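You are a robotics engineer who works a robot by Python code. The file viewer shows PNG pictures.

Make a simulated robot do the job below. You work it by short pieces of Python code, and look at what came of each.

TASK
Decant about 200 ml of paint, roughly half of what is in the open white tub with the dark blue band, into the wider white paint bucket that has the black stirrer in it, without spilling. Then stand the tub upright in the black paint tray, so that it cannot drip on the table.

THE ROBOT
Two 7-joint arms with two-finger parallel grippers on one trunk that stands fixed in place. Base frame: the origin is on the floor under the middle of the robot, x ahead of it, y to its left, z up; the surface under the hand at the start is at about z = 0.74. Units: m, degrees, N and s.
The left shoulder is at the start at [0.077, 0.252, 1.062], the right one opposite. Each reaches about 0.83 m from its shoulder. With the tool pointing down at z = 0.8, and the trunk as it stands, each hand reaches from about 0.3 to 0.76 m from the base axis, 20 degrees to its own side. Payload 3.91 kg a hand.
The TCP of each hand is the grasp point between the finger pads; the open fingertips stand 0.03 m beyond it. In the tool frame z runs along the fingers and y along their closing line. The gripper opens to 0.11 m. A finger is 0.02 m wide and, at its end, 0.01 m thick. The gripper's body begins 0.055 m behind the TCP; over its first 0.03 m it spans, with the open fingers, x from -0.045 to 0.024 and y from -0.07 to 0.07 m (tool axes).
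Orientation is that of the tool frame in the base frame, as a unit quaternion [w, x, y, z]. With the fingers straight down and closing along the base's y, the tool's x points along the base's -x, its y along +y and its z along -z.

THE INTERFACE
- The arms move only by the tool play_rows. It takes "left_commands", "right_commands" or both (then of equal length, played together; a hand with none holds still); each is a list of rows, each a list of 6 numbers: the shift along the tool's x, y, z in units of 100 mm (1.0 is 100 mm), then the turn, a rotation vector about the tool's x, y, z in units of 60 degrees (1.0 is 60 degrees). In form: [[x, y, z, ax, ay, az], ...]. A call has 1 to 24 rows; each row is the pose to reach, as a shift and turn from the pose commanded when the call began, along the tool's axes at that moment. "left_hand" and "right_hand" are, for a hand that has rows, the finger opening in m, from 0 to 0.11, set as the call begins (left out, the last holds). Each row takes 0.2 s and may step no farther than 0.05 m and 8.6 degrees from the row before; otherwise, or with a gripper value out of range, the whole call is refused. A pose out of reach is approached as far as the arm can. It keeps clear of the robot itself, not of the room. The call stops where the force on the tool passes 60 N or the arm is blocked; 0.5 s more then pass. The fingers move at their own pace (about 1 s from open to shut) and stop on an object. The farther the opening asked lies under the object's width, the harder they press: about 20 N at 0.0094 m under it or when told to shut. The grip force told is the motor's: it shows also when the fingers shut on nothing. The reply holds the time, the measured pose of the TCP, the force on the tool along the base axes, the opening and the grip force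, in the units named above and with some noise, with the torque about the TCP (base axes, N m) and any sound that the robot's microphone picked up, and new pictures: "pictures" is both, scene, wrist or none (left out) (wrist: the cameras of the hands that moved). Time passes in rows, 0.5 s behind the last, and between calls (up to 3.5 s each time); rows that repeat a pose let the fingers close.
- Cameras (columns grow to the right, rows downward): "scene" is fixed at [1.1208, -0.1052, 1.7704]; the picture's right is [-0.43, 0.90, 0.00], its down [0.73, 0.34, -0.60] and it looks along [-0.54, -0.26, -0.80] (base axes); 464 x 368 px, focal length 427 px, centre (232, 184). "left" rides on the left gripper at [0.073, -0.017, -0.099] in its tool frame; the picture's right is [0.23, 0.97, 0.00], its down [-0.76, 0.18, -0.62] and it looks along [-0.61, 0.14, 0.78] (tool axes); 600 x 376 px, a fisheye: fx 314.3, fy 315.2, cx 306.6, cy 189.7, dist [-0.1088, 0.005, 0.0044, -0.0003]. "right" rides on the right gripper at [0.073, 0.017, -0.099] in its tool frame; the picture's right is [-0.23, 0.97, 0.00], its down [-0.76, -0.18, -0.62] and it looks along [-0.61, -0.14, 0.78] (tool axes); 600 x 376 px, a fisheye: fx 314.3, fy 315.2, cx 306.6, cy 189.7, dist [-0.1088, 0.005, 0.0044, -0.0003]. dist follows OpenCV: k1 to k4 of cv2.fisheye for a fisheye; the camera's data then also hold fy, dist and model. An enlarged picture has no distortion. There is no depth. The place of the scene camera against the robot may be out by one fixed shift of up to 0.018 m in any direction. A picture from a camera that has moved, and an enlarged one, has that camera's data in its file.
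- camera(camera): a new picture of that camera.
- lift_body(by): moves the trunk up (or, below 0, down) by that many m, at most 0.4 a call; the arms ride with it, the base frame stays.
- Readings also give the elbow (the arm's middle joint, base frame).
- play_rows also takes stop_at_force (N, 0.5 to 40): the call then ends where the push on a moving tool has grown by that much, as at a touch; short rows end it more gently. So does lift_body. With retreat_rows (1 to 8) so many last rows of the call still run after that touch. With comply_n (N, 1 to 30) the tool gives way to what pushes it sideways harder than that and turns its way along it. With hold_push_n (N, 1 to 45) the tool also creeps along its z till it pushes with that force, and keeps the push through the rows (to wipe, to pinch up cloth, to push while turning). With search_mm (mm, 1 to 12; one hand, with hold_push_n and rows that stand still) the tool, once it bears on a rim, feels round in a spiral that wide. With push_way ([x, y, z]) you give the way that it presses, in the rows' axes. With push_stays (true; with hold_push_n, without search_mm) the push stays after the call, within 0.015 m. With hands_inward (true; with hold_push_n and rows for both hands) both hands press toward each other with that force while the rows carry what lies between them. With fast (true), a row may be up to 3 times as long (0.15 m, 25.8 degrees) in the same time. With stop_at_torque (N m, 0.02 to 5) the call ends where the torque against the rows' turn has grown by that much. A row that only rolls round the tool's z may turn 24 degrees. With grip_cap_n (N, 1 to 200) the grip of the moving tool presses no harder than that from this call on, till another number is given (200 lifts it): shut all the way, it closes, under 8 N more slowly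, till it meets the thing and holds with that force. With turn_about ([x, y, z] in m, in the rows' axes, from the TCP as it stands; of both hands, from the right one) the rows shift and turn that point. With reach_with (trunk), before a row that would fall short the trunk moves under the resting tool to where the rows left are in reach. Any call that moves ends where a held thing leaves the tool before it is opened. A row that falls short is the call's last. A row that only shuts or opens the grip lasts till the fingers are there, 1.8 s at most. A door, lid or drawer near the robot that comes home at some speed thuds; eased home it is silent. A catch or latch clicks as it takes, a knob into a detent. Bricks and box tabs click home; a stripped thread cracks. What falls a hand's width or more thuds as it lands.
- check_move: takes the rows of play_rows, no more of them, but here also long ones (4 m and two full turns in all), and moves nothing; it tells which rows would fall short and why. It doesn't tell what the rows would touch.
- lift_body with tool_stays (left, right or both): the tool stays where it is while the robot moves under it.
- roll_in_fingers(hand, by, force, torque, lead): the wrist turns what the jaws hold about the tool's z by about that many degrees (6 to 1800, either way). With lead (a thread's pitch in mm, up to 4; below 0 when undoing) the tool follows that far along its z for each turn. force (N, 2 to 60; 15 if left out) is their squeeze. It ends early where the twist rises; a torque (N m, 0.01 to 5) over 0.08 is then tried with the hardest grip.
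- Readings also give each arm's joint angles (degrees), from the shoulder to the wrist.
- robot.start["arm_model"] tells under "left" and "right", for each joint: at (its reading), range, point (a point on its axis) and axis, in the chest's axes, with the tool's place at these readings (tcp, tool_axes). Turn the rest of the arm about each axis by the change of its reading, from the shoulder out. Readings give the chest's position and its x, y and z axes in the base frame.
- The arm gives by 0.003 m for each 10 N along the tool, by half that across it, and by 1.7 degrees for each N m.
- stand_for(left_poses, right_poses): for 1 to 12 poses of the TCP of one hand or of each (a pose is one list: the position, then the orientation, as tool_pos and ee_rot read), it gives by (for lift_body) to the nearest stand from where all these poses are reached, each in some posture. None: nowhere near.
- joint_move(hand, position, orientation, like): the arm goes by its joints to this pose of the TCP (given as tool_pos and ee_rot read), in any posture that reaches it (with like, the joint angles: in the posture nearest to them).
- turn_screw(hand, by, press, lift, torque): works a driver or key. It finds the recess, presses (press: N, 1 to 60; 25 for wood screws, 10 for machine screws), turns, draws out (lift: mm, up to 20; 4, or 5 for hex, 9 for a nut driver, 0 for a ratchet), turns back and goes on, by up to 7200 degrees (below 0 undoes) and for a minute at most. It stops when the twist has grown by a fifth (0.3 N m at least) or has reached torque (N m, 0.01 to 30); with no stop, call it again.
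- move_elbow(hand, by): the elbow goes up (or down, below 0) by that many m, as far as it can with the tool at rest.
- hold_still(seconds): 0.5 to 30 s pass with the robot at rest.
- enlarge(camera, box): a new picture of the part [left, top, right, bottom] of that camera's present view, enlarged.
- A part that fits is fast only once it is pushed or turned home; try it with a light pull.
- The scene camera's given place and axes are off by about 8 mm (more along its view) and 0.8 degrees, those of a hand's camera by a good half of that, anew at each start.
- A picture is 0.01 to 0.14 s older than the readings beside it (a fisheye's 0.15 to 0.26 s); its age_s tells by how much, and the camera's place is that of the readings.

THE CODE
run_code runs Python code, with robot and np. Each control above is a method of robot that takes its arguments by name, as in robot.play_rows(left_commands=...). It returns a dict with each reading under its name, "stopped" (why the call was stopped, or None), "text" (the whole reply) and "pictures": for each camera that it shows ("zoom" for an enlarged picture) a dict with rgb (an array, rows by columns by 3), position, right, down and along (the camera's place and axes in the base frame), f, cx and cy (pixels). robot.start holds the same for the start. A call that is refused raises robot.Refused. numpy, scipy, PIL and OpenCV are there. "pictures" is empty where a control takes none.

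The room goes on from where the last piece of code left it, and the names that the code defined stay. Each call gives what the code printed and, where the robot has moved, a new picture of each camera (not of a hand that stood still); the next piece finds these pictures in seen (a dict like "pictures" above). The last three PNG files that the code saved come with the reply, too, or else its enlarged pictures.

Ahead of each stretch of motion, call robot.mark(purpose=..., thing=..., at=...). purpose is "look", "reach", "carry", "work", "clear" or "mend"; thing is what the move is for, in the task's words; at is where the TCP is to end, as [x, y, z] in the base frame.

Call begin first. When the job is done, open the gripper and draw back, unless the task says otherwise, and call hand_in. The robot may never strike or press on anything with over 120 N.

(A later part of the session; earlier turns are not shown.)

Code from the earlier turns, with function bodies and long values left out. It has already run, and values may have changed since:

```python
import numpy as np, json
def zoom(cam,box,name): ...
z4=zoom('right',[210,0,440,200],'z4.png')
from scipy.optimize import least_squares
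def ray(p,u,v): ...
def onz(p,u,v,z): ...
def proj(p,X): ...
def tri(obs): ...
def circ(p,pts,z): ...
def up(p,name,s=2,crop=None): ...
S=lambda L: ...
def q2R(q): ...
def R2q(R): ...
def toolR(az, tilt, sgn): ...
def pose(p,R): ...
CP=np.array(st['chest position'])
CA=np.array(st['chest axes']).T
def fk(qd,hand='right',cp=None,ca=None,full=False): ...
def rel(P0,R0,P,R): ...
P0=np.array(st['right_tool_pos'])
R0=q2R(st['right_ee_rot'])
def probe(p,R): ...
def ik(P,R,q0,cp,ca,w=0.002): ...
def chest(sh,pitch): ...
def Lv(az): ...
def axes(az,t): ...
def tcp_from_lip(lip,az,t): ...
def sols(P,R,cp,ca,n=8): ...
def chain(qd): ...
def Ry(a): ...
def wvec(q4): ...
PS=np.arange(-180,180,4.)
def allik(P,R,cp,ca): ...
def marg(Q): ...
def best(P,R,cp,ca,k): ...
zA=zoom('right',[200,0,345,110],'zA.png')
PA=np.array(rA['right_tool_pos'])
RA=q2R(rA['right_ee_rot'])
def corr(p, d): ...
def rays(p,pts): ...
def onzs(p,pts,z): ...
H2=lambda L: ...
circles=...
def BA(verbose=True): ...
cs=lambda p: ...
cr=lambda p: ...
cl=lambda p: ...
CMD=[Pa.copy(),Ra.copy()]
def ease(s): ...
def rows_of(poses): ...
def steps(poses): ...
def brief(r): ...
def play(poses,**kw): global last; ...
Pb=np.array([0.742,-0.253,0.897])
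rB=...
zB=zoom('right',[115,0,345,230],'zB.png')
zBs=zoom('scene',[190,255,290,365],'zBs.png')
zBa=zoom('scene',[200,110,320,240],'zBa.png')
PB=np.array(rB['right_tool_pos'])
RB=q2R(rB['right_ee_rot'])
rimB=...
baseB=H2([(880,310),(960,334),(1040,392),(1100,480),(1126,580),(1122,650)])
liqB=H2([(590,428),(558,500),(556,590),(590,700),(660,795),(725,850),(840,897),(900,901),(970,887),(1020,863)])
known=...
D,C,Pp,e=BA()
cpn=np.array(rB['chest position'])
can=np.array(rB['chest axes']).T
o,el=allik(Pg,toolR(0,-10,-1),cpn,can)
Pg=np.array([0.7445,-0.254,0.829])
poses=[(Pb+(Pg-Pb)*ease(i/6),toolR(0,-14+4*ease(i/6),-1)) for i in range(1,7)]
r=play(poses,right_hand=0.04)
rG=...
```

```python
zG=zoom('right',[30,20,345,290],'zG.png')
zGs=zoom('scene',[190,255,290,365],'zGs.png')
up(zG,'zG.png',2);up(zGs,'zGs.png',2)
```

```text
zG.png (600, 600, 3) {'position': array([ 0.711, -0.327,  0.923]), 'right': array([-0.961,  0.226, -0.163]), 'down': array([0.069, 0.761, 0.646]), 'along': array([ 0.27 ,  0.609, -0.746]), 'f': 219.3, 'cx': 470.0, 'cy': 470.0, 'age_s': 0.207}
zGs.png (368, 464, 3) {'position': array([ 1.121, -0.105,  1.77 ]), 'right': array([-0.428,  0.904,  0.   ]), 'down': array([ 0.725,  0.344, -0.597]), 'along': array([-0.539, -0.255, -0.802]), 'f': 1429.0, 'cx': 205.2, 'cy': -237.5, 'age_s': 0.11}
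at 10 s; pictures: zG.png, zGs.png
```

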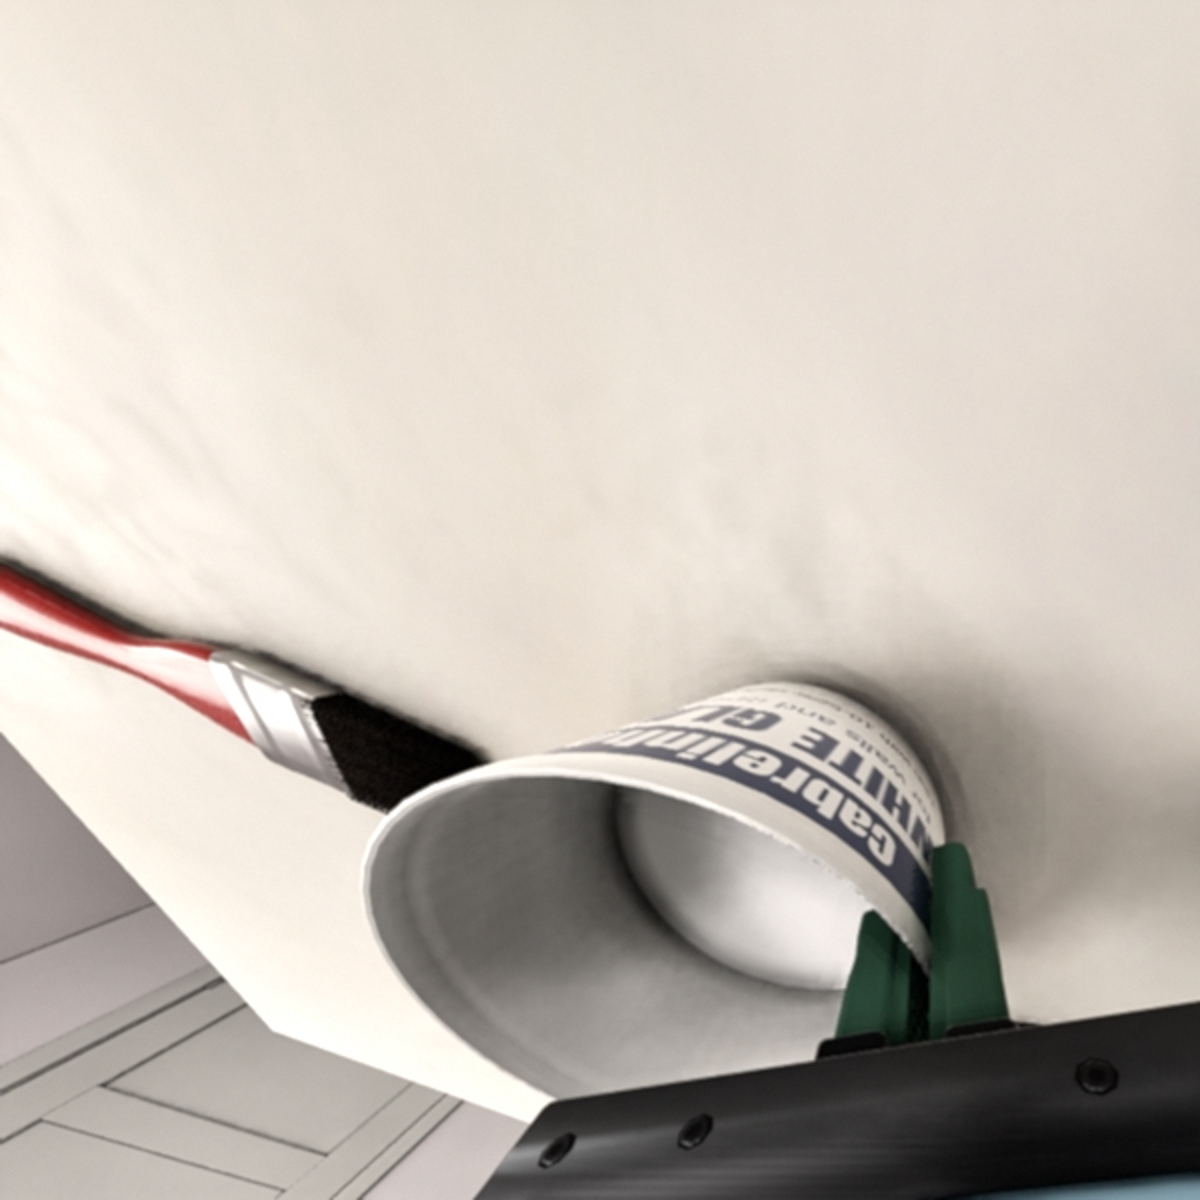

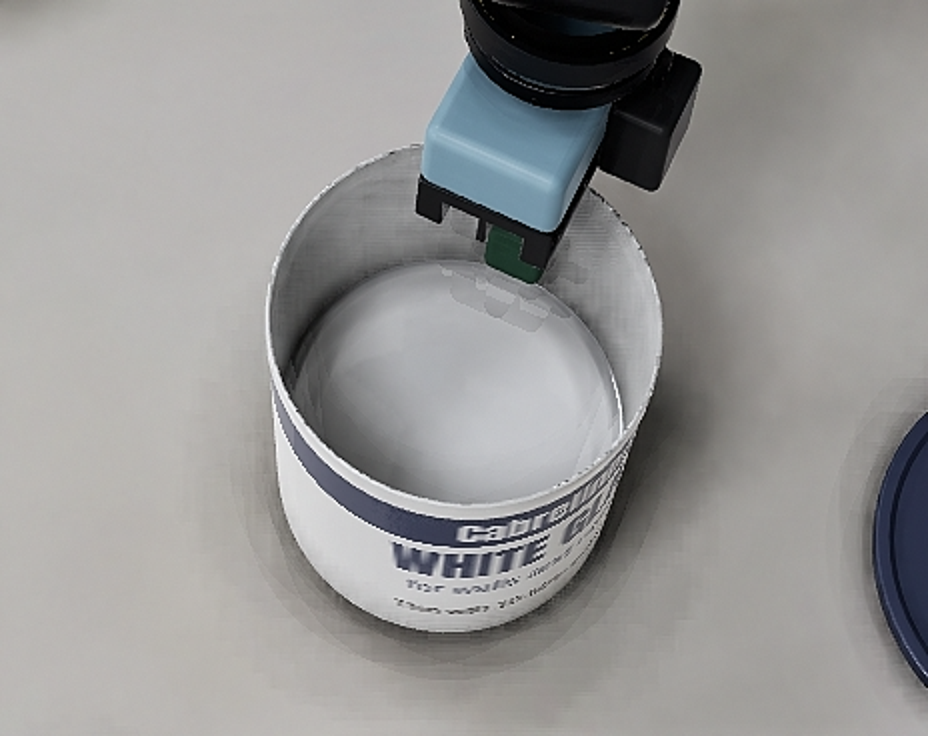

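```python
RR_,RB_,HT=0.0648,0.0598,0.108
def circ_res(p,pts,c,n,r):
    d=rays(p,pts);t=((c-p['position'])@n)/(d@n);X=p['position']+d*t[:,None]
    # residual in pixels: distance to the projected circle
    a=np.cross(n,[0.3,0.5,0.1]);a/=np.linalg.norm(a);b=np.cross(n,a);th=np.linspace(0,2*np.pi,721)
    U=proj(p,c+r*(np.outer(np.cos(th),a)+np.outer(np.sin(th),b)));out=[]
    for q in np.array(pts):
        i=min(np.argmin(((U-q)**2).sum(1)),719);t_=U[i+1]-U[i];t_/=np.linalg.norm(t_);v=q-U[i];out.append(t_[0]*v[1]-t_[1]*v[0])
    return np.array(out)
def fit_tub(P,R,rims,bases,x0=(0,-0.064,-0.024,0,0.05)):
    def un(x):
        n=np.array([x[3],x[4],-1.]);n/=np.linalg.norm(n);return x[:3],n
    def f(x):
        c,n=un(x);cw=P+R@c;nw=R@n
        return np.concatenate([circ_res(p,pts,cw,nw,RR_) for p,pts in rims]+[circ_res(p,pts,cw-HT*nw,nw,RB_) for p,pts in bases])
    s=least_squares(f,x0,x_scale=0.01,diff_step=None,loss='soft_l1');c,n=un(s.x)
    print('rim centre (tool, mm)',c*1000,'axis (tool)',n,'world c',P+R@c,'world axis',R@n,'rms',np.sqrt(np.mean(s.fun**2)).round(2))
    return c,n
PG=np.array(rG['right_tool_pos']);RG=q2R(rG['right_ee_rot'])
rimG=H2([(362,880),(385,820),(440,785),(520,772),(620,781),(720,808),(810,856),(880,912),(385,950),(440,1018),(520,1082)])
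baseG=H2([(800,683),(850,700),(900,742),(935,795)])
rimGs=H2([(266,305),(290,225),(350,167),(410,144),(620,220),(655,280),(660,350),(620,440),(540,493),(460,504),(370,478),(295,405)])
baseGs=H2([(300,550),(360,607),(450,633),(530,614),(590,560)])
tc,tn=fit_tub(PG,RG,[(cr(zG),rimG),(cs(zGs),rimGs)],[(cr(zG),baseG),(cs(zGs),baseGs)])
fit_tub(PG,RG,[(cr(zG),rimG)],[(cr(zG),baseG)]);fit_tub(PG,RG,[(cs(zGs),rimGs)],[(cs(zGs),baseGs)]);
```

```text
rim centre (tool, mm) [ -0.516 -63.699 -20.774] axis (tool) [-0.005 -0.051 -0.999] world c [ 0.802 -0.252  0.86 ] world axis [-0.117  0.004  0.993] rms 1.34
rim centre (tool, mm) [ -0.553 -64.33  -19.999] axis (tool) [-0.011 -0.057 -0.998] world c [ 0.803 -0.252  0.86 ] world axis [-0.112  0.009  0.994] rms 0.74
rim centre (tool, mm) [ -0.268 -64.407 -23.511] axis (tool) [ 0.008 -0.032 -0.999] world c [ 0.802 -0.253  0.863] world axis [-0.136 -0.009  0.991] rms 0.71
at 10 s; pictures: none, as the robot has not moved
```

```python
RI_T,RI_B,HI=0.0636,0.0578,0.1075
zz=(np.arange(400)+.5)/400*HI
def vol_plane(th,h0):
    # liquid where z*cos(th)-x*sin(th)<h0 (x toward the lip, z from the inner floor), ml
    t=np.radians(th);r=RI_B+(RI_T-RI_B)*zz/HI;x=np.clip((zz*np.cos(t)-h0)/max(np.sin(t),1e-9)/r,-1,1)
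    return (r*r*(np.arccos(x)-x*np.sqrt(1-x*x))).sum()*HI/400*1e6
def Vmax(th): t=np.radians(th);return vol_plane(th,HI*np.cos(t)-RI_T*np.sin(t))
print('V0',vol_plane(1e-6,0.0335),[(t,round(Vmax(t))) for t in range(44,76,2)])
def tubframe():
    l=np.array([0,-1.,0]);l=l-tn*(l@tn);l/=np.linalg.norm(l);return l,np.cross(tn,l)
TOFF=3.0
def tubR(az,th): return toolR(az,th-TOFF,-1)
def from_lip(lip,az,th):
    R=tubR(az,th);l,_=tubframe();return np.array(lip)-R@(tc+RR_*l),R
def from_ctr(c,az,th):
    R=tubR(az,th);return np.array(c)-R@(tc-HT/2*tn),R
def cloud(P,R):
    l,m=tubframe();th=np.linspace(0,2*np.pi,48,endpoint=False);ring=np.outer(np.cos(th),l)+np.outer(np.sin(th),m)
    pts=[tc-tn*HT*s+ring*(RR_+(RB_-RR_)*s) for s in np.linspace(0,1,12)]+[tc-tn*HT+ring*RB_*s for s in (0.2,0.4,0.6,0.8)]
    return P+np.vstack(pts)@R.T
from scipy.spatial import cKDTree
BK=C['bkrim'];th_=np.linspace(0,2*np.pi,200)
T_bk=cKDTree(np.vstack([np.c_[BK[0]+rr*np.cos(th_),BK[1]+rr*np.sin(th_),np.full(200,zb)] for rr,zb in ((0.093,BK[2]),(0.099,BK[2]),(0.099,BK[2]-0.02),(0.092,BK[2]-0.02))]))
wv=Pp['st2']-Pp['st1']
T_st=cKDTree(np.array([Pp['st4']+(Pp['st1']-Pp['st4'])*s+wv*w for s in np.linspace(0,1,80) for w in (0,.5,1)]))
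def report(P,R,tag=''):
    X=cloud(P,R)
    print(tag,P,'bk %.3f st %.3f zmin %.3f'%(T_bk.query(X)[0].min(),T_st.query(X)[0].min(),X[:,2].min()),best(P,R,CP,CA,'n-'))
for c,az,th in (((0.79,-0.256,0.85),0,-3),((0.73,-0.28,0.95),-15,0),((0.65,-0.31,1.01),-35,0),((0.57,-0.34,1.025),-55,3),((0.49,-0.36,1.02),-72,8),((0.43,-0.37,0.99),-85,18),((0.415,-0.375,0.965),-90,35)):
    report(*from_ctr(c,az,th),tag=f'{az} {th}')
for az in (-80,-90,-100):
  for th,zl in ((45,0.955),(55,0.94),(62,0.928),(70,0.915),(76,0.91)):
    report(*from_lip([0.415,-0.448,zl],az,th),tag=f'lip {az} {th}')
```

```text
V0 363.75714461741154 [(44, 524), (46, 481), (48, 440), (50, 401), (52, 364), (54, 329), (56, 296), (58, 264), (60, 235), (62, 207), (64, 181), (66, 157), (68, 134), (70, 113), (72, 93), (74, 75)]
0 -3 [ 0.726 -0.256  0.877] bk 0.230 st 0.189 zmin 0.793 m=32 psi=-112 [-144.0,20.0] q=[ 129.   16. -113.   34.  109.  -78.  -74.] el=[ 0.4  -0.31  1.09]
-15 0 [ 0.669 -0.264  0.98 ] bk 0.173 st 0.127 zmin 0.896 m=27 psi=-108 [-140.0,-52.0] q=[ 142.   26. -110.   56.  109.  -88.  -48.] el=[ 0.37 -0.37  1.16]
-35 0 [ 0.599 -0.274  1.04 ] bk 0.120 st 0.049 zmin 0.956 m=19 psi=-104 [-136.0,-72.0] q=[ 151.   37. -108.   76.  109.  -94.  -19.] el=[ 0.33 -0.43  1.19]
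-55 3 [ 0.535 -0.29   1.058] bk 0.098 st 0.034 zmin 0.968 m=14 psi=-96 [-116.0,-76.0] q=[ 152.   47. -101.   90.  110. -101.    8.] el=[ 0.3  -0.47  1.18]
-72 8 [ 0.472 -0.305  1.058] bk 0.086 st 0.030 zmin 0.958 m=14 psi=-92 [-100.0,-76.0] q=[ 156.   57. -101.  103.  116. -100.   29.] el=[ 0.25 -0.52  1.17]
-85 18 [ 0.425 -0.32   1.038] bk 0.062 st 0.044 zmin 0.920 m=18 psi=-84 [-92.0,-64.0] q=[150.  70. -94. 113. 119. -97.  42.] el=[ 0.2  -0.55  1.13]
-90 35 [ 0.415 -0.341  1.025] bk 0.030 st 0.040 zmin 0.886 m=26 psi=-80 [-84.0,-48.0] q=[141.  81. -89. 112. 127. -89.  37.] el=[ 0.15 -0.58  1.09]
lip -80 45 [ 0.396 -0.343  1.028] bk 0.018 st 0.059 zmin 0.882 m=24 psi=-80 [-84.0,-44.0] q=[134.  83. -84. 110. 137. -91.  24.] el=[ 0.14 -0.58  1.08]
lip -80 55 [ 0.398 -0.357  1.03 ] bk 0.015 st 0.062 zmin 0.882 m=22 psi=-76 [-84.0,-40.0] q=[ 94.  83. -45. 105. 142. -93.  20.] el=[ 0.14 -0.58  1.05]
lip -80 62 [ 0.4   -0.368  1.029] bk 0.013 st 0.062 zmin 0.882 m=19 psi=-72 [-84.0,-40.0] q=[ 71.  80. -21. 101. 145. -95.  19.] el=[ 0.14 -0.58  1.03]
lip -80 70 [ 0.403 -0.383  1.026] bk 0.012 st 0.062 zmin 0.883 m=16 psi=-68 [-88.0,-36.0] q=[ 60.  76.  -9.  97. 148. -98.  18.] el=[ 0.14 -0.57  1.  ]
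lip -80 76 [ 0.405 -0.395  1.028] bk 0.017 st 0.064 zmin 0.889 m=14 psi=-64 [-88.0,-36.0] q=[  56.   72.   -4.   93.  150. -101.   19.] el=[ 0.15 -0.57  0.98]
lip -90 45 [ 0.415 -0.341  1.028] bk 0.020 st 0.041 zmin 0.882 m=30 psi=-80 [-84.0,-40.0] q=[135.  84. -85. 110. 134. -85.  31.] el=[ 0.14 -0.58  1.08]
lip -90 55 [ 0.415 -0.355  1.03 ] bk 0.018 st 0.043 zmin 0.882 m=27 psi=-72 [-84.0,-32.0] q=[ 73.  82. -21. 107. 137. -88.  29.] el=[ 0.14 -0.58  1.04]
lip -90 62 [ 0.415 -0.367  1.029] bk 0.015 st 0.045 zmin 0.882 m=24 psi=-68 [-84.0,-28.0] q=[ 56.  78.  -4. 104. 140. -89.  27.] el=[ 0.13 -0.58  1.01]
lip -90 70 [ 0.415 -0.382  1.026] bk 0.014 st 0.046 zmin 0.883 m=22 psi=-60 [-84.0,-24.0] q=[ 49.  71.   7. 100. 141. -93.  27.] el=[ 0.13 -0.57  0.97]
lip -90 76 [ 0.415 -0.394  1.028] bk 0.018 st 0.048 zmin 0.889 m=20 psi=-56 [-84.0,-24.0] q=[ 47.  67.  11.  97. 143. -95.  27.] el=[ 0.14 -0.56  0.95]
lip -100 45 [ 0.433 -0.342  1.028] bk 0.023 st 0.025 zmin 0.882 m=33 psi=-80 [-84.0,-36.0] q=[136.  84. -86. 111. 130. -79.  40.] el=[ 0.14 -0.58  1.08]
lip -100 55 [ 0.431 -0.357  1.03 ] bk 0.020 st 0.026 zmin 0.882 m=32 psi=-68 [-80.0,-28.0] q=[ 61.  79.  -6. 109. 131. -83.  39.] el=[ 0.13 -0.58  1.02]
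lip -100 62 [ 0.429 -0.368  1.029] bk 0.018 st 0.027 zmin 0.882 m=31 psi=-64 [-80.0,-20.0] q=[ 47.  76.   8. 107. 133. -84.  36.] el=[ 0.13 -0.57  0.99]
lip -100 70 [ 0.426 -0.383  1.026] bk 0.016 st 0.028 zmin 0.883 m=28 psi=-56 [-84.0,-16.0] q=[ 42.  68.  17. 104. 134. -87.  35.] el=[ 0.12 -0.56  0.95]
lip -100 76 [ 0.424 -0.394  1.028] bk 0.020 st 0.032 zmin 0.889 m=26 psi=-52 [-88.0,-12.0] q=[ 40.  64.  21. 102. 136. -89.  33.] el=[ 0.12 -0.56  0.93]
at 10 s; pictures: none, as the robot has not moved
```

```python
AZ=-92
way=[from_ctr(c,az,th) for c,az,th in (((0.79,-0.256,0.85),0,-3),((0.73,-0.28,0.95),-15,0),((0.65,-0.31,1.015),-35,0),((0.57,-0.34,1.03),-55,3),((0.49,-0.36,1.025),-72,8),((0.435,-0.372,0.995),-86,18),((0.42,-0.378,0.97),AZ,35))]
way+=[from_lip([0.417,-0.448,zl],AZ,th) for th,zl in ((45,0.96),(55,0.945),(62,0.933),(70,0.92))]
print(robot.check_move(right_commands=rows_of(way))['text'])
robot.mark(purpose='carry',thing='open white tub with the dark blue band',at=[float(a) for a in way[7][0]])
P1=np.array([0.728,-0.255,0.875]);Pc=CMD[0].copy()
poses=[(Pc+(P1-Pc)*np.array([ease(i/6)**1.5,ease(i/6),ease(i/6)]),toolR(0,-10+4*ease(i/6)**1.5,-1)) for i in range(1,7)]
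poses+=[poses[-1]]*3
rL=play(poses)
```

```text
every row is in reach
t 12.2
stopped None
right_tool_pos [0.728, -0.2562, 0.8752]
right_ee_rot [-0.036, 0.707, -0.706, 0.036]
right_contact_force [-0.2, -0.5, -6.2]
right_torque [0.01, 0.4, 0.0]
right_finger_gap 0.0031
right_gripper_force 19.7
right_joint angles [121.6, 15.5, -86.5, 32.0, 85.1, -85.7, -73.6]
right_elbow [0.4071, -0.3121, 1.0579]
chest position [0.0605, -0.0007, 1.073]
{'left_mean force': [0.17, -0.29, -0.21], 'right_mean force': [0.1, 0.11, -5.9], "right joints allow a turn about the tool's z of": [240.0, -90.0]}
at 12 s; pictures: scene, right
```

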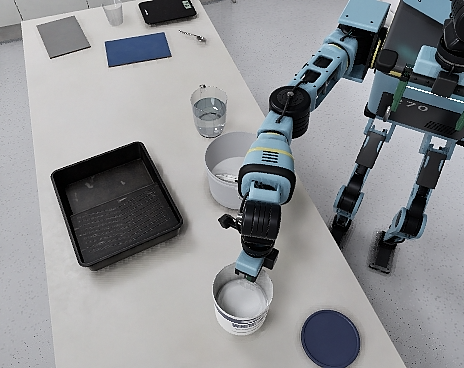

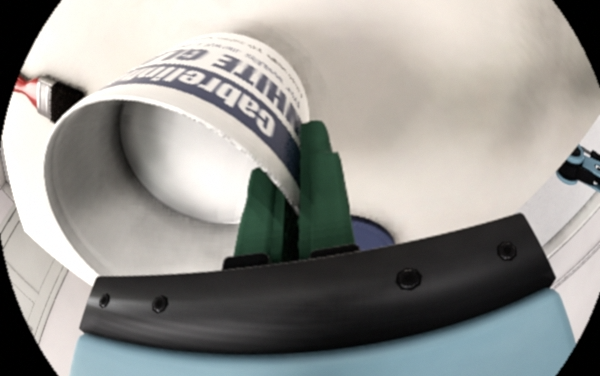

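```python
zb0=zoom('scene',[200,128,277,189],'zb0.png')
from scipy.interpolate import PchipInterpolator,CubicSpline
def ctr_of(P,R): return P+R@(tc-HT/2*tn)
LIP=np.array([0.417,-0.446])
K=[np.r_[ctr_of(*CMD),0,-3],[0.735,-0.278,0.95,-15,0],[0.655,-0.308,1.015,-35,0],[0.57,-0.338,1.032,-55,3],[0.495,-0.36,1.025,-72,9],[0.44,-0.372,0.998,-86,21],np.r_[ctr_of(*from_lip([*LIP,0.968],AZ,40)),AZ,40]]
K=np.array(K,float)
def spline_poses(K,n,wrot=0.0015,e=None):
    d=np.r_[0,np.cumsum(np.sqrt((np.diff(K[:,:3],axis=0)**2).sum(1)+wrot**2*(np.diff(K[:,3:],axis=0)**2).sum(1)))]
    sp=CubicSpline(d/d[-1],K,bc_type='natural');e=e or ease
    return [from_ctr(k[:3],k[3],k[4]) for k in (sp(e(i/n)) for i in range(1,n+1))]
poses=spline_poses(K,24)
print(steps(poses),K[-1])
cl_=[(T_bk.query(cloud(*p))[0].min(),T_st.query(cloud(*p))[0].min()) for p in poses];print(np.min(cl_,0))
c=robot.check_move(right_commands=rows_of(poses));print(c['text'])
if 'every row' in c['text'] and np.min(cl_)>0.018:
    robot.mark(purpose='carry',thing='open white tub with the dark blue band',at=[float(a) for a in poses[-1][0]])
    rC=play(poses)
```

```text
zb0.png (368, 464, 3) {'position': array([ 1.121, -0.105,  1.77 ]), 'right': array([-0.428,  0.904,  0.   ]), 'down': array([ 0.725,  0.344, -0.597]), 'along': array([-0.539, -0.255, -0.802]), 'f': 2574.0, 'cx': 192.8, 'cy': 337.7, 'age_s': 0.103}
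(np.float64(0.0275), np.float64(6.96)) [  0.42   -0.362   0.968 -92.     40.   ]
[0.028 0.034]
every row is in reach
t 18.1
stopped None
right_tool_pos [0.4198, -0.3325, 1.0314]
right_ee_rot [0.007, 0.018, 0.948, 0.318]
right_contact_force [0.2, 0.5, -6.2]
right_torque [0.11, 0.0, 0.03]
right_finger_gap 0.0031
right_gripper_force 19.8
right_joint angles [135.7, 81.3, -83.2, 111.9, 129.6, -85.4, 37.9]
right_elbow [0.1539, -0.5775, 1.0842]
chest position [0.0603, -0.0011, 1.0744]
{"right joints allow a turn about the tool's z of": [130.0, -210.0]}
at 18 s; pictures: scene, right, zb0.png
```

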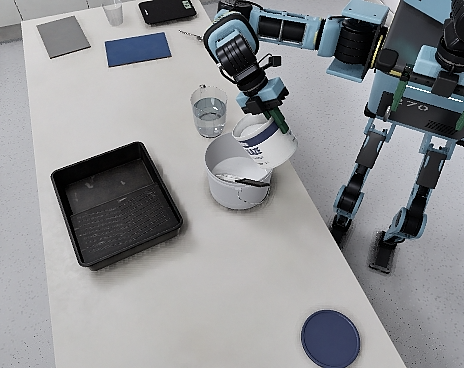

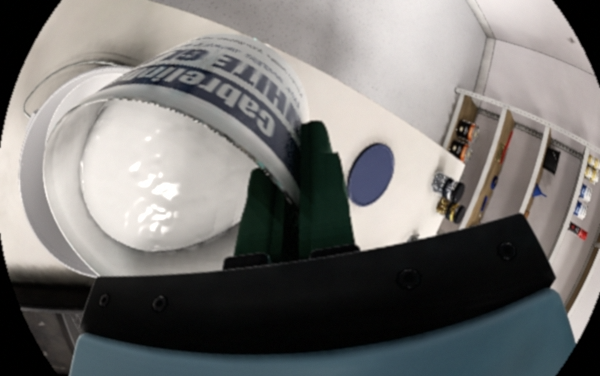

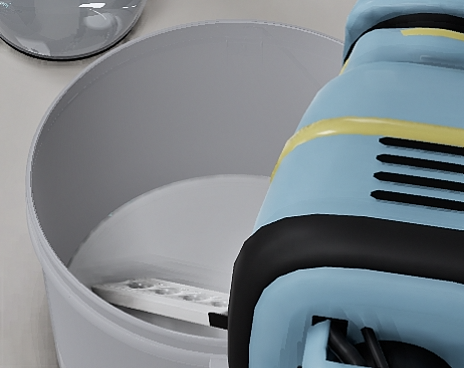

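```python
robot.mark(purpose='work',thing='paint into the white paint bucket',at=[float(a) for a in from_lip([*LIP,0.933],AZ,63)[0]])
w0=robot.hold_still(seconds=3);brief(w0)
zC=zoom('right',[15,60,255,290],'zC.png')
zCs=zoom('scene',[195,100,310,215],'zCs.png')
zb1=zoom('scene',[200,128,277,189],'zb1.png')
up(zC,'zC.png',2);up(zCs,'zCs.png',3);up(zb1,'zb1.png',2)
```

```text
t 21.4
stopped None
right_tool_pos [0.4198, -0.3326, 1.0314]
right_ee_rot [0.007, 0.018, 0.948, 0.318]
right_contact_force [-0.2, -0.8, -7.1]
right_torque [0.12, 0.01, 0.0]
right_finger_gap 0.0031
right_gripper_force 20.1
right_joint angles [135.7, 81.3, -83.2, 111.9, 129.6, -85.4, 37.8]
right_elbow [0.153, -0.5753, 1.0851]
chest position [0.0603, -0.0011, 1.0744]
{'left_mean force': [0.07, 0.04, 0.1], 'right_mean force': [-0.13, 0.04, -5.94]}
zC.png (600, 600, 3) {'position': array([ 0.346, -0.373,  1.121]), 'right': array([0.253, 0.769, 0.587]), 'down': array([ 0.742, -0.543,  0.393]), 'along': array([ 0.621,  0.336, -0.708]), 'f': 213.9, 'cx': 458.6, 'cy': 458.6, 'age_s': 0.202}
zCs.png (368, 464, 3) {'position': array([ 1.121, -0.105,  1.77 ]), 'right': array([-0.428,  0.904,  0.   ]), 'down': array([ 0.725,  0.344, -0.597]), 'along': array([-0.539, -0.255, -0.802]), 'f': 1366.9, 'cx': 166.4, 'cy': 268.8, 'age_s': 0.105}
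zb1.png (368, 464, 3) {'position': array([ 1.121, -0.105,  1.77 ]), 'right': array([-0.428,  0.904,  0.   ]), 'down': array([ 0.725,  0.344, -0.597]), 'along': array([-0.539, -0.255, -0.802]), 'f': 2574.0, 'cx': 192.8, 'cy': 337.7, 'age_s': 0.105}
at 21 s; pictures: scene, zC.png, zCs.png, zb1.png
```

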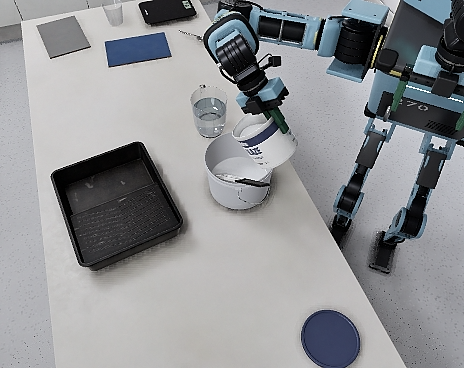

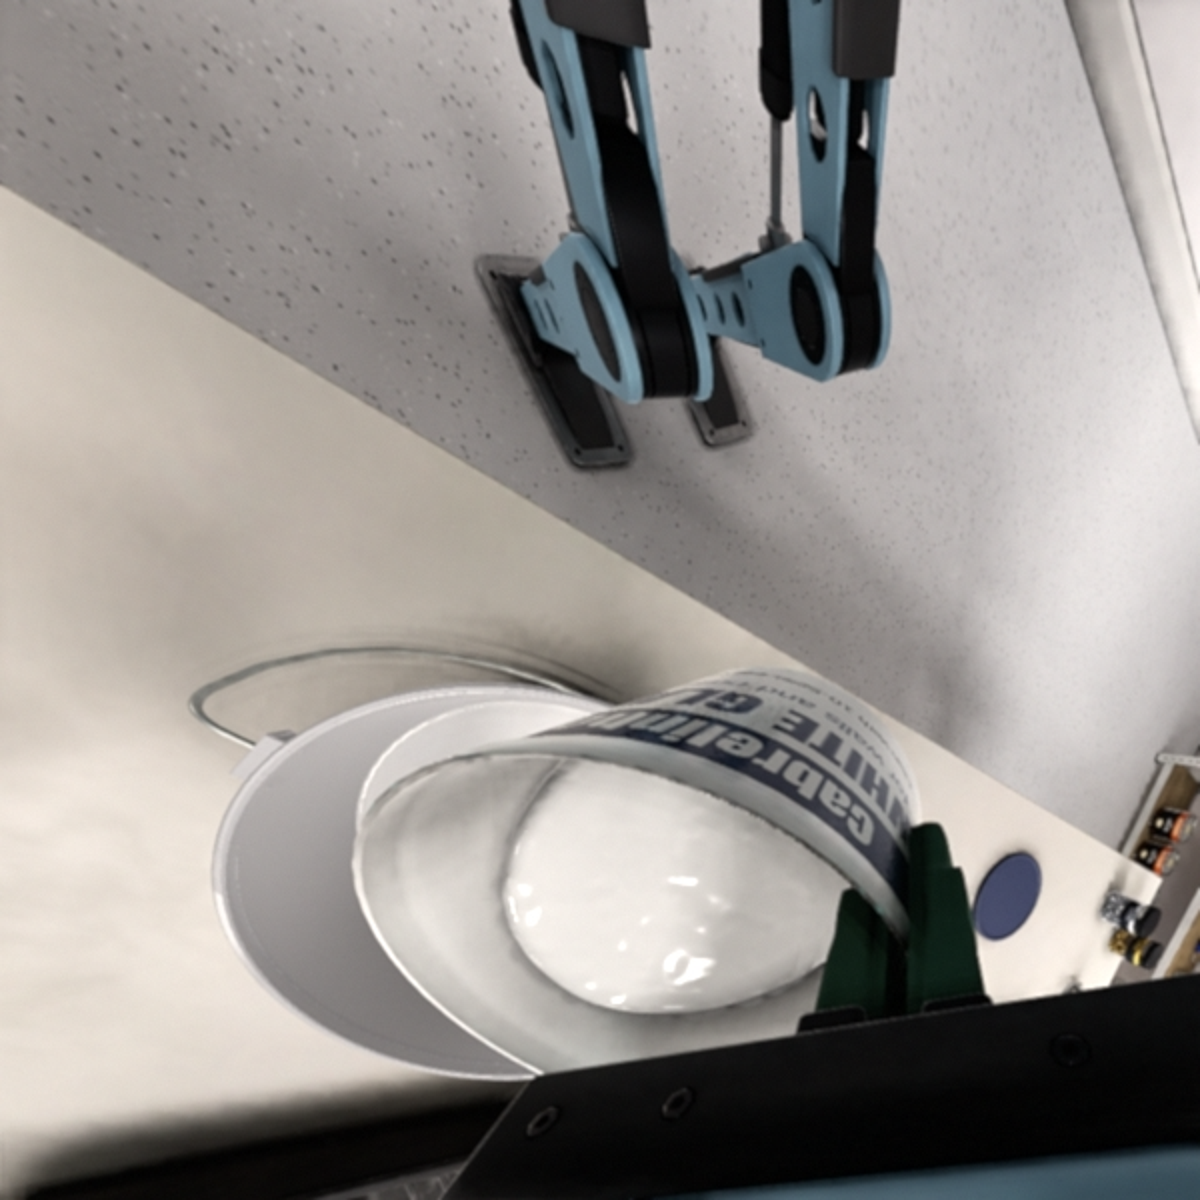

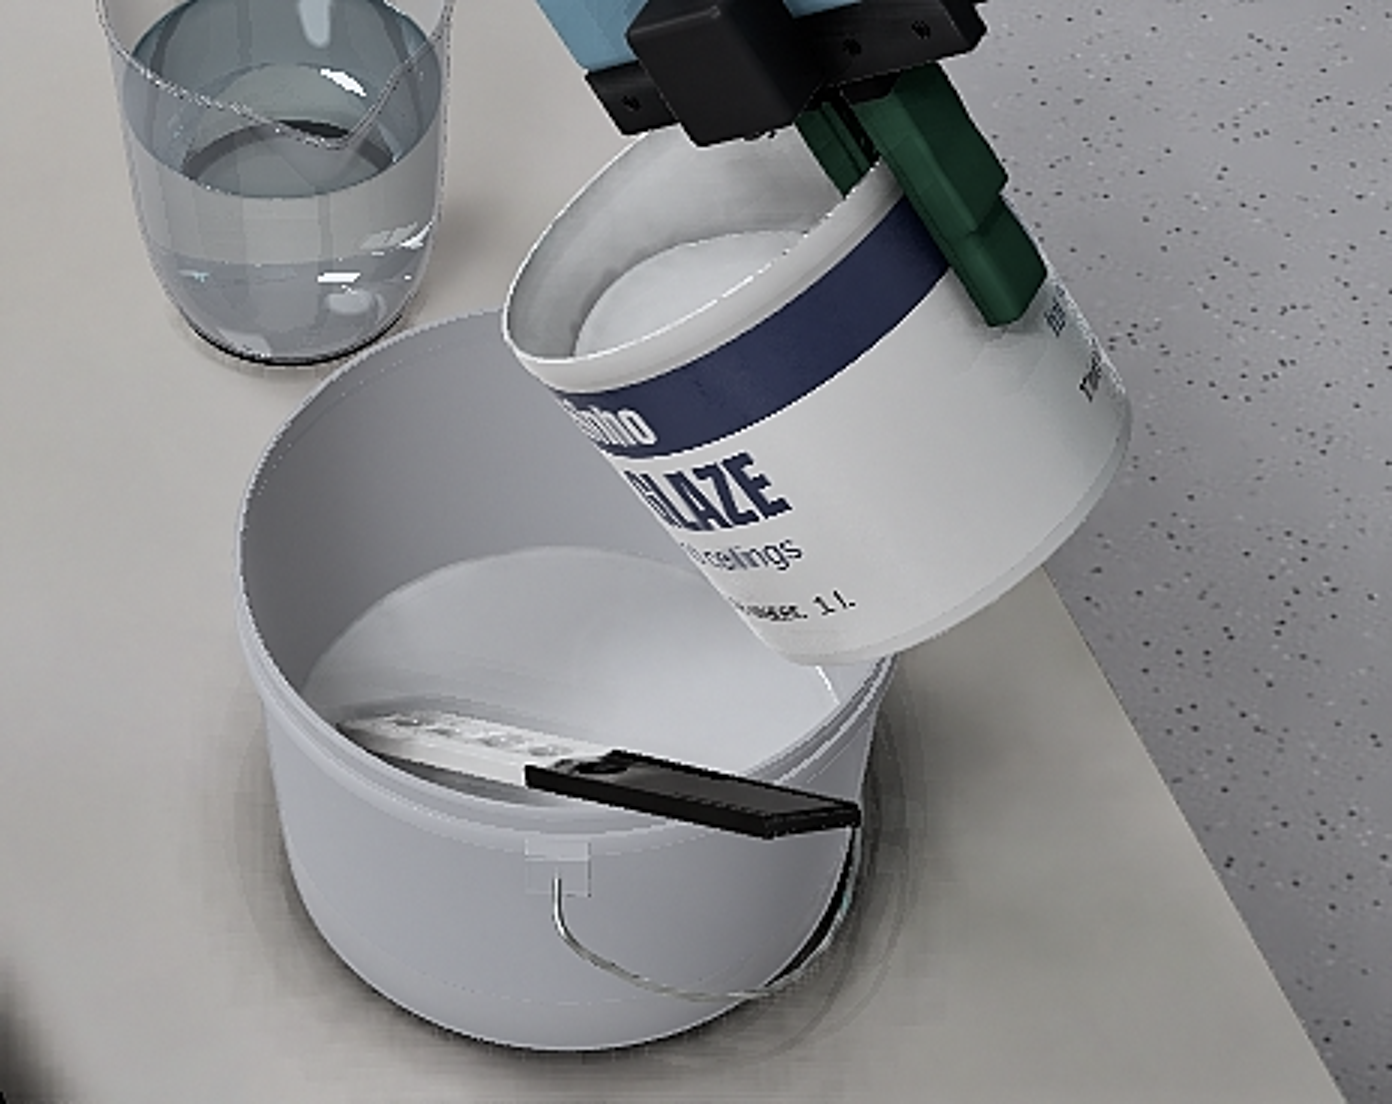

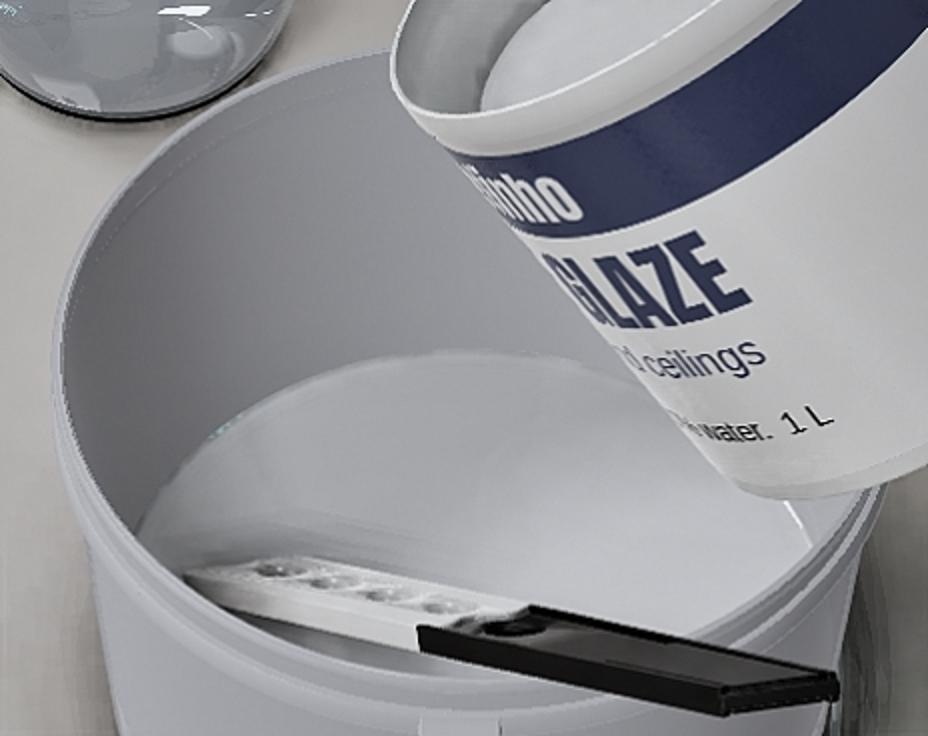

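```python
PC=np.array(w0['right_tool_pos']);RC=q2R(w0['right_ee_rot'])
rimC=H2([(353,860),(376,800),(430,767),(510,752),(610,762),(705,789),(790,835),(860,890),(376,930),(430,997),(510,1058)])
baseC=H2([(790,669),(835,687),(880,726),(912,775)])
rimCs=S([(503,320),(525,258),(570,200),(630,147),(520,353),(570,359),(660,328),(760,272),(840,205),(878,163)])
baseCs=S([(800,660),(850,663),(930,636),(1020,583),(1090,515),(1128,445)])
tc2,tn2=fit_tub(PC,RC,[(cr(zC),rimC),(cs(zCs),rimCs)],[(cr(zC),baseC),(cs(zCs),baseCs)])
fit_tub(PC,RC,[(cr(zC),rimC)],[(cr(zC),baseC)]);fit_tub(PC,RC,[(cs(zCs),rimCs)],[(cs(zCs),baseCs)])
def level(p,pts,P,R,c,n):
    cw=P+R@c;nw=R@n;zs=[]
    for d in rays(p,pts):
        ts=np.linspace(0.05,1.4,27001);X=p['position']+np.outer(ts,d);h=(X-cw)@nw
        rad=np.linalg.norm(X-cw-np.outer(h,nw),axis=1);g=rad-(RI_T+(RI_T-RI_B)*h/HI)
        i=np.where((g[:-1]<0)&(g[1:]>=0))[0]
        if len(i): zs.append(X[i[0],2])
    th=np.degrees(np.arccos(nw[2]));zf=(cw-HI*nw)[2]
    print('tilt %.2f'%th,'levels',np.round(np.array(zs)*1000,1),'V',[round(vol_plane(th,z-zf)) for z in zs],'lip z %.4f'%(cw[2]-RI_T*np.sin(np.radians(th))))
liqC=H2([(555,775),(520,825),(505,880),(515,935),(560,985),(620,1008),(690,1012),(760,996),(815,968)])
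liqCs=S([(577,345),(592,300),(630,265),(690,240),(750,231),(800,232)])
level(cr(zC),liqC,PC,RC,tc2,tn2);level(cs(zCs),liqCs,PC,RC,tc2,tn2)
bkC=H2([(213,885),(235,810),(310,735),(420,693),(520,686),(245,965),(330,1030),(430,1068),(520,1080)])
print('bucket',circ(cr(zC),bkC,0.872),'lip',PC+RC@(tc2+RR_*tubframe()[0]))
bl0=H2([(140,530),(170,480),(240,415),(340,370),(470,350),(590,362),(800,527)])
def bk_level(p,pts):
    b=C['bkliq'];f=lambda z:np.hypot(*(onzs(p,pts,z[0])[:,:2]-b[:2]).T)-(b[3]+(z[0]-b[2])*0.055)
    s=least_squares(f,[b[2]],x_scale=0.01);return s.x[0],s.fun*1000
print(bk_level(cs(zb1),bl0))
```

```text
rim centre (tool, mm) [ -2.543 -60.016 -21.344] axis (tool) [-0.    -0.056 -0.998] world c [ 0.42  -0.393  1.012] world axis [-0.026 -0.646  0.763] rms 2.07
rim centre (tool, mm) [ -2.578 -60.35  -20.652] axis (tool) [-0.01  -0.053 -0.999] world c [ 0.42  -0.393  1.011] world axis [-0.017 -0.644  0.764] rms 0.55
rim centre (tool, mm) [-24.957 -34.488 -36.679] axis (tool) [ 0.006 -0.062 -0.998] world c [ 0.443 -0.383  1.04 ] world axis [-0.032 -0.651  0.759] rms 0.89
tilt 40.30 levels [952.1 953.2 953.6 953.7 953.7 953.7 954.4 955.3 955.5] V [334, 348, 353, 354, 354, 354, 364, 375, 378] lip z 0.9711
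tilt 40.30 levels [954.3 955.5 955.6 955.5 955.2 954.6] V [363, 378, 379, 378, 374, 367] lip z 0.9711
bucket (array([ 0.435, -0.422,  0.097]), np.float64(0.0012)) lip [ 0.418 -0.443  0.971]
(np.float64(0.7681315886776072), array([-0.001,  0.398,  0.621, -0.206, -0.329,  0.775, -1.977]))
at 21 s; pictures: none, as the robot has not moved
```

```python
for nm,p,P,R in (('start',z4,P0,R0),('A',zA,PA,RA),('B',zB,PB,RB),('G',zG,PG,RG),('C',zC,PC,RC)):
    print(nm,R.T@(p['position']-P)*1000,R.T@p['along'],R.T@p['right'])
```

```text
start [  71.9     18.701 -100.563] [-0.607 -0.142  0.782] [-0.226  0.974  0.002]
A [ 73.88   16.905 -97.75 ] [-0.608 -0.142  0.781] [-0.225  0.974  0.002]
B [ 73.096  16.362 -99.451] [-0.607 -0.141  0.782] [-0.226  0.974  0.   ]
G [ 73.73   15.746 -97.72 ] [-0.607 -0.142  0.782] [-0.227  0.974  0.   ]
C [ 71.804  19.247 -97.937] [-0.606 -0.141  0.783] [-0.224  0.975  0.002]
at 21 s; pictures: none, as the robot has not moved
```

```python
def lipz(th): return float(np.interp(th,[40,45,55,62,70],[0.968,0.959,0.944,0.933,0.921]))
def pourpose(th): return from_lip([*LIP,lipz(th)],AZ,th)
f=PchipInterpolator([0,1,5,8,19,22],[40,40.8,49,52.5,62.8,64])
poses=[pourpose(float(f(i))) for i in range(1,23)]
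cl_=[(T_bk.query(cloud(*p))[0].min(),T_st.query(cloud(*p))[0].min()) for p in poses];print(np.min(cl_,0),steps(poses))
c=robot.check_move(right_commands=rows_of(poses));print(c['text'])
if 'every row' in c['text']:
    rP=play(poses,pictures='both')
    zP0=zoom('scene',[195,100,310,215],'zP0.png')
    w1=robot.hold_still(seconds=2);print(w1['t'],w1['right_mean force'])
    w2=robot.hold_still(seconds=2);print(w2['t'],w2['right_mean force'])
    zP=zoom('right',[15,60,255,290],'zP.png')
    zPs=zoom('scene',[195,100,310,215],'zPs.png')
    up(zP0,'zP0.png',2);up(zP,'zP.png',2);up(zPs,'zPs.png',3)
```

```text
[0.019 0.037] (np.float64(0.0032), np.float64(2.4))
every row is in reach
t 25.9
stopped None
right_tool_pos [0.4195, -0.3679, 1.0354]
right_ee_rot [0.008, 0.015, 0.863, 0.506]
right_contact_force [0.2, -0.1, -4.0]
right_torque [-0.01, 0.01, -0.03]
right_finger_gap 0.0031
right_gripper_force 20.5
right_joint angles [127.7, 88.5, -84.5, 103.6, 150.4, -80.6, 18.0]
right_elbow [0.1143, -0.5833, 1.068]
chest position [0.0604, -0.0011, 1.0744]
{"right joints allow a turn about the tool's z of": [150.0, -190.0]}
zP0.png (368, 464, 3) {'position': array([ 1.121, -0.105,  1.77 ]), 'right': array([-0.428,  0.904,  0.   ]), 'down': array([ 0.725,  0.344, -0.597]), 'along': array([-0.539, -0.255, -0.802]), 'f': 1366.9, 'cx': 166.4, 'cy': 268.8, 'age_s': 0.096}
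28.3 [0.04, 0.23, -4.19]
30.4 [0.11, 0.01, -3.9]
zP.png (600, 600, 3) {'position': array([ 0.343, -0.444,  1.098]), 'right': array([0.245, 0.469, 0.849]), 'down': array([ 0.741, -0.655,  0.148]), 'along': array([ 0.626,  0.593, -0.507]), 'f': 213.9, 'cx': 458.6, 'cy': 458.6, 'age_s': 0.231}
zPs.png (368, 464, 3) {'position': array([ 1.121, -0.105,  1.77 ]), 'right': array([-0.428,  0.904,  0.   ]), 'down': array([ 0.725,  0.344, -0.597]), 'along': array([-0.539, -0.255, -0.802]), 'f': 1366.9, 'cx': 166.4, 'cy': 268.8, 'age_s': 0.12}
at 31 s; pictures: scene, right, zP0.png, zP.png, zPs.png
```

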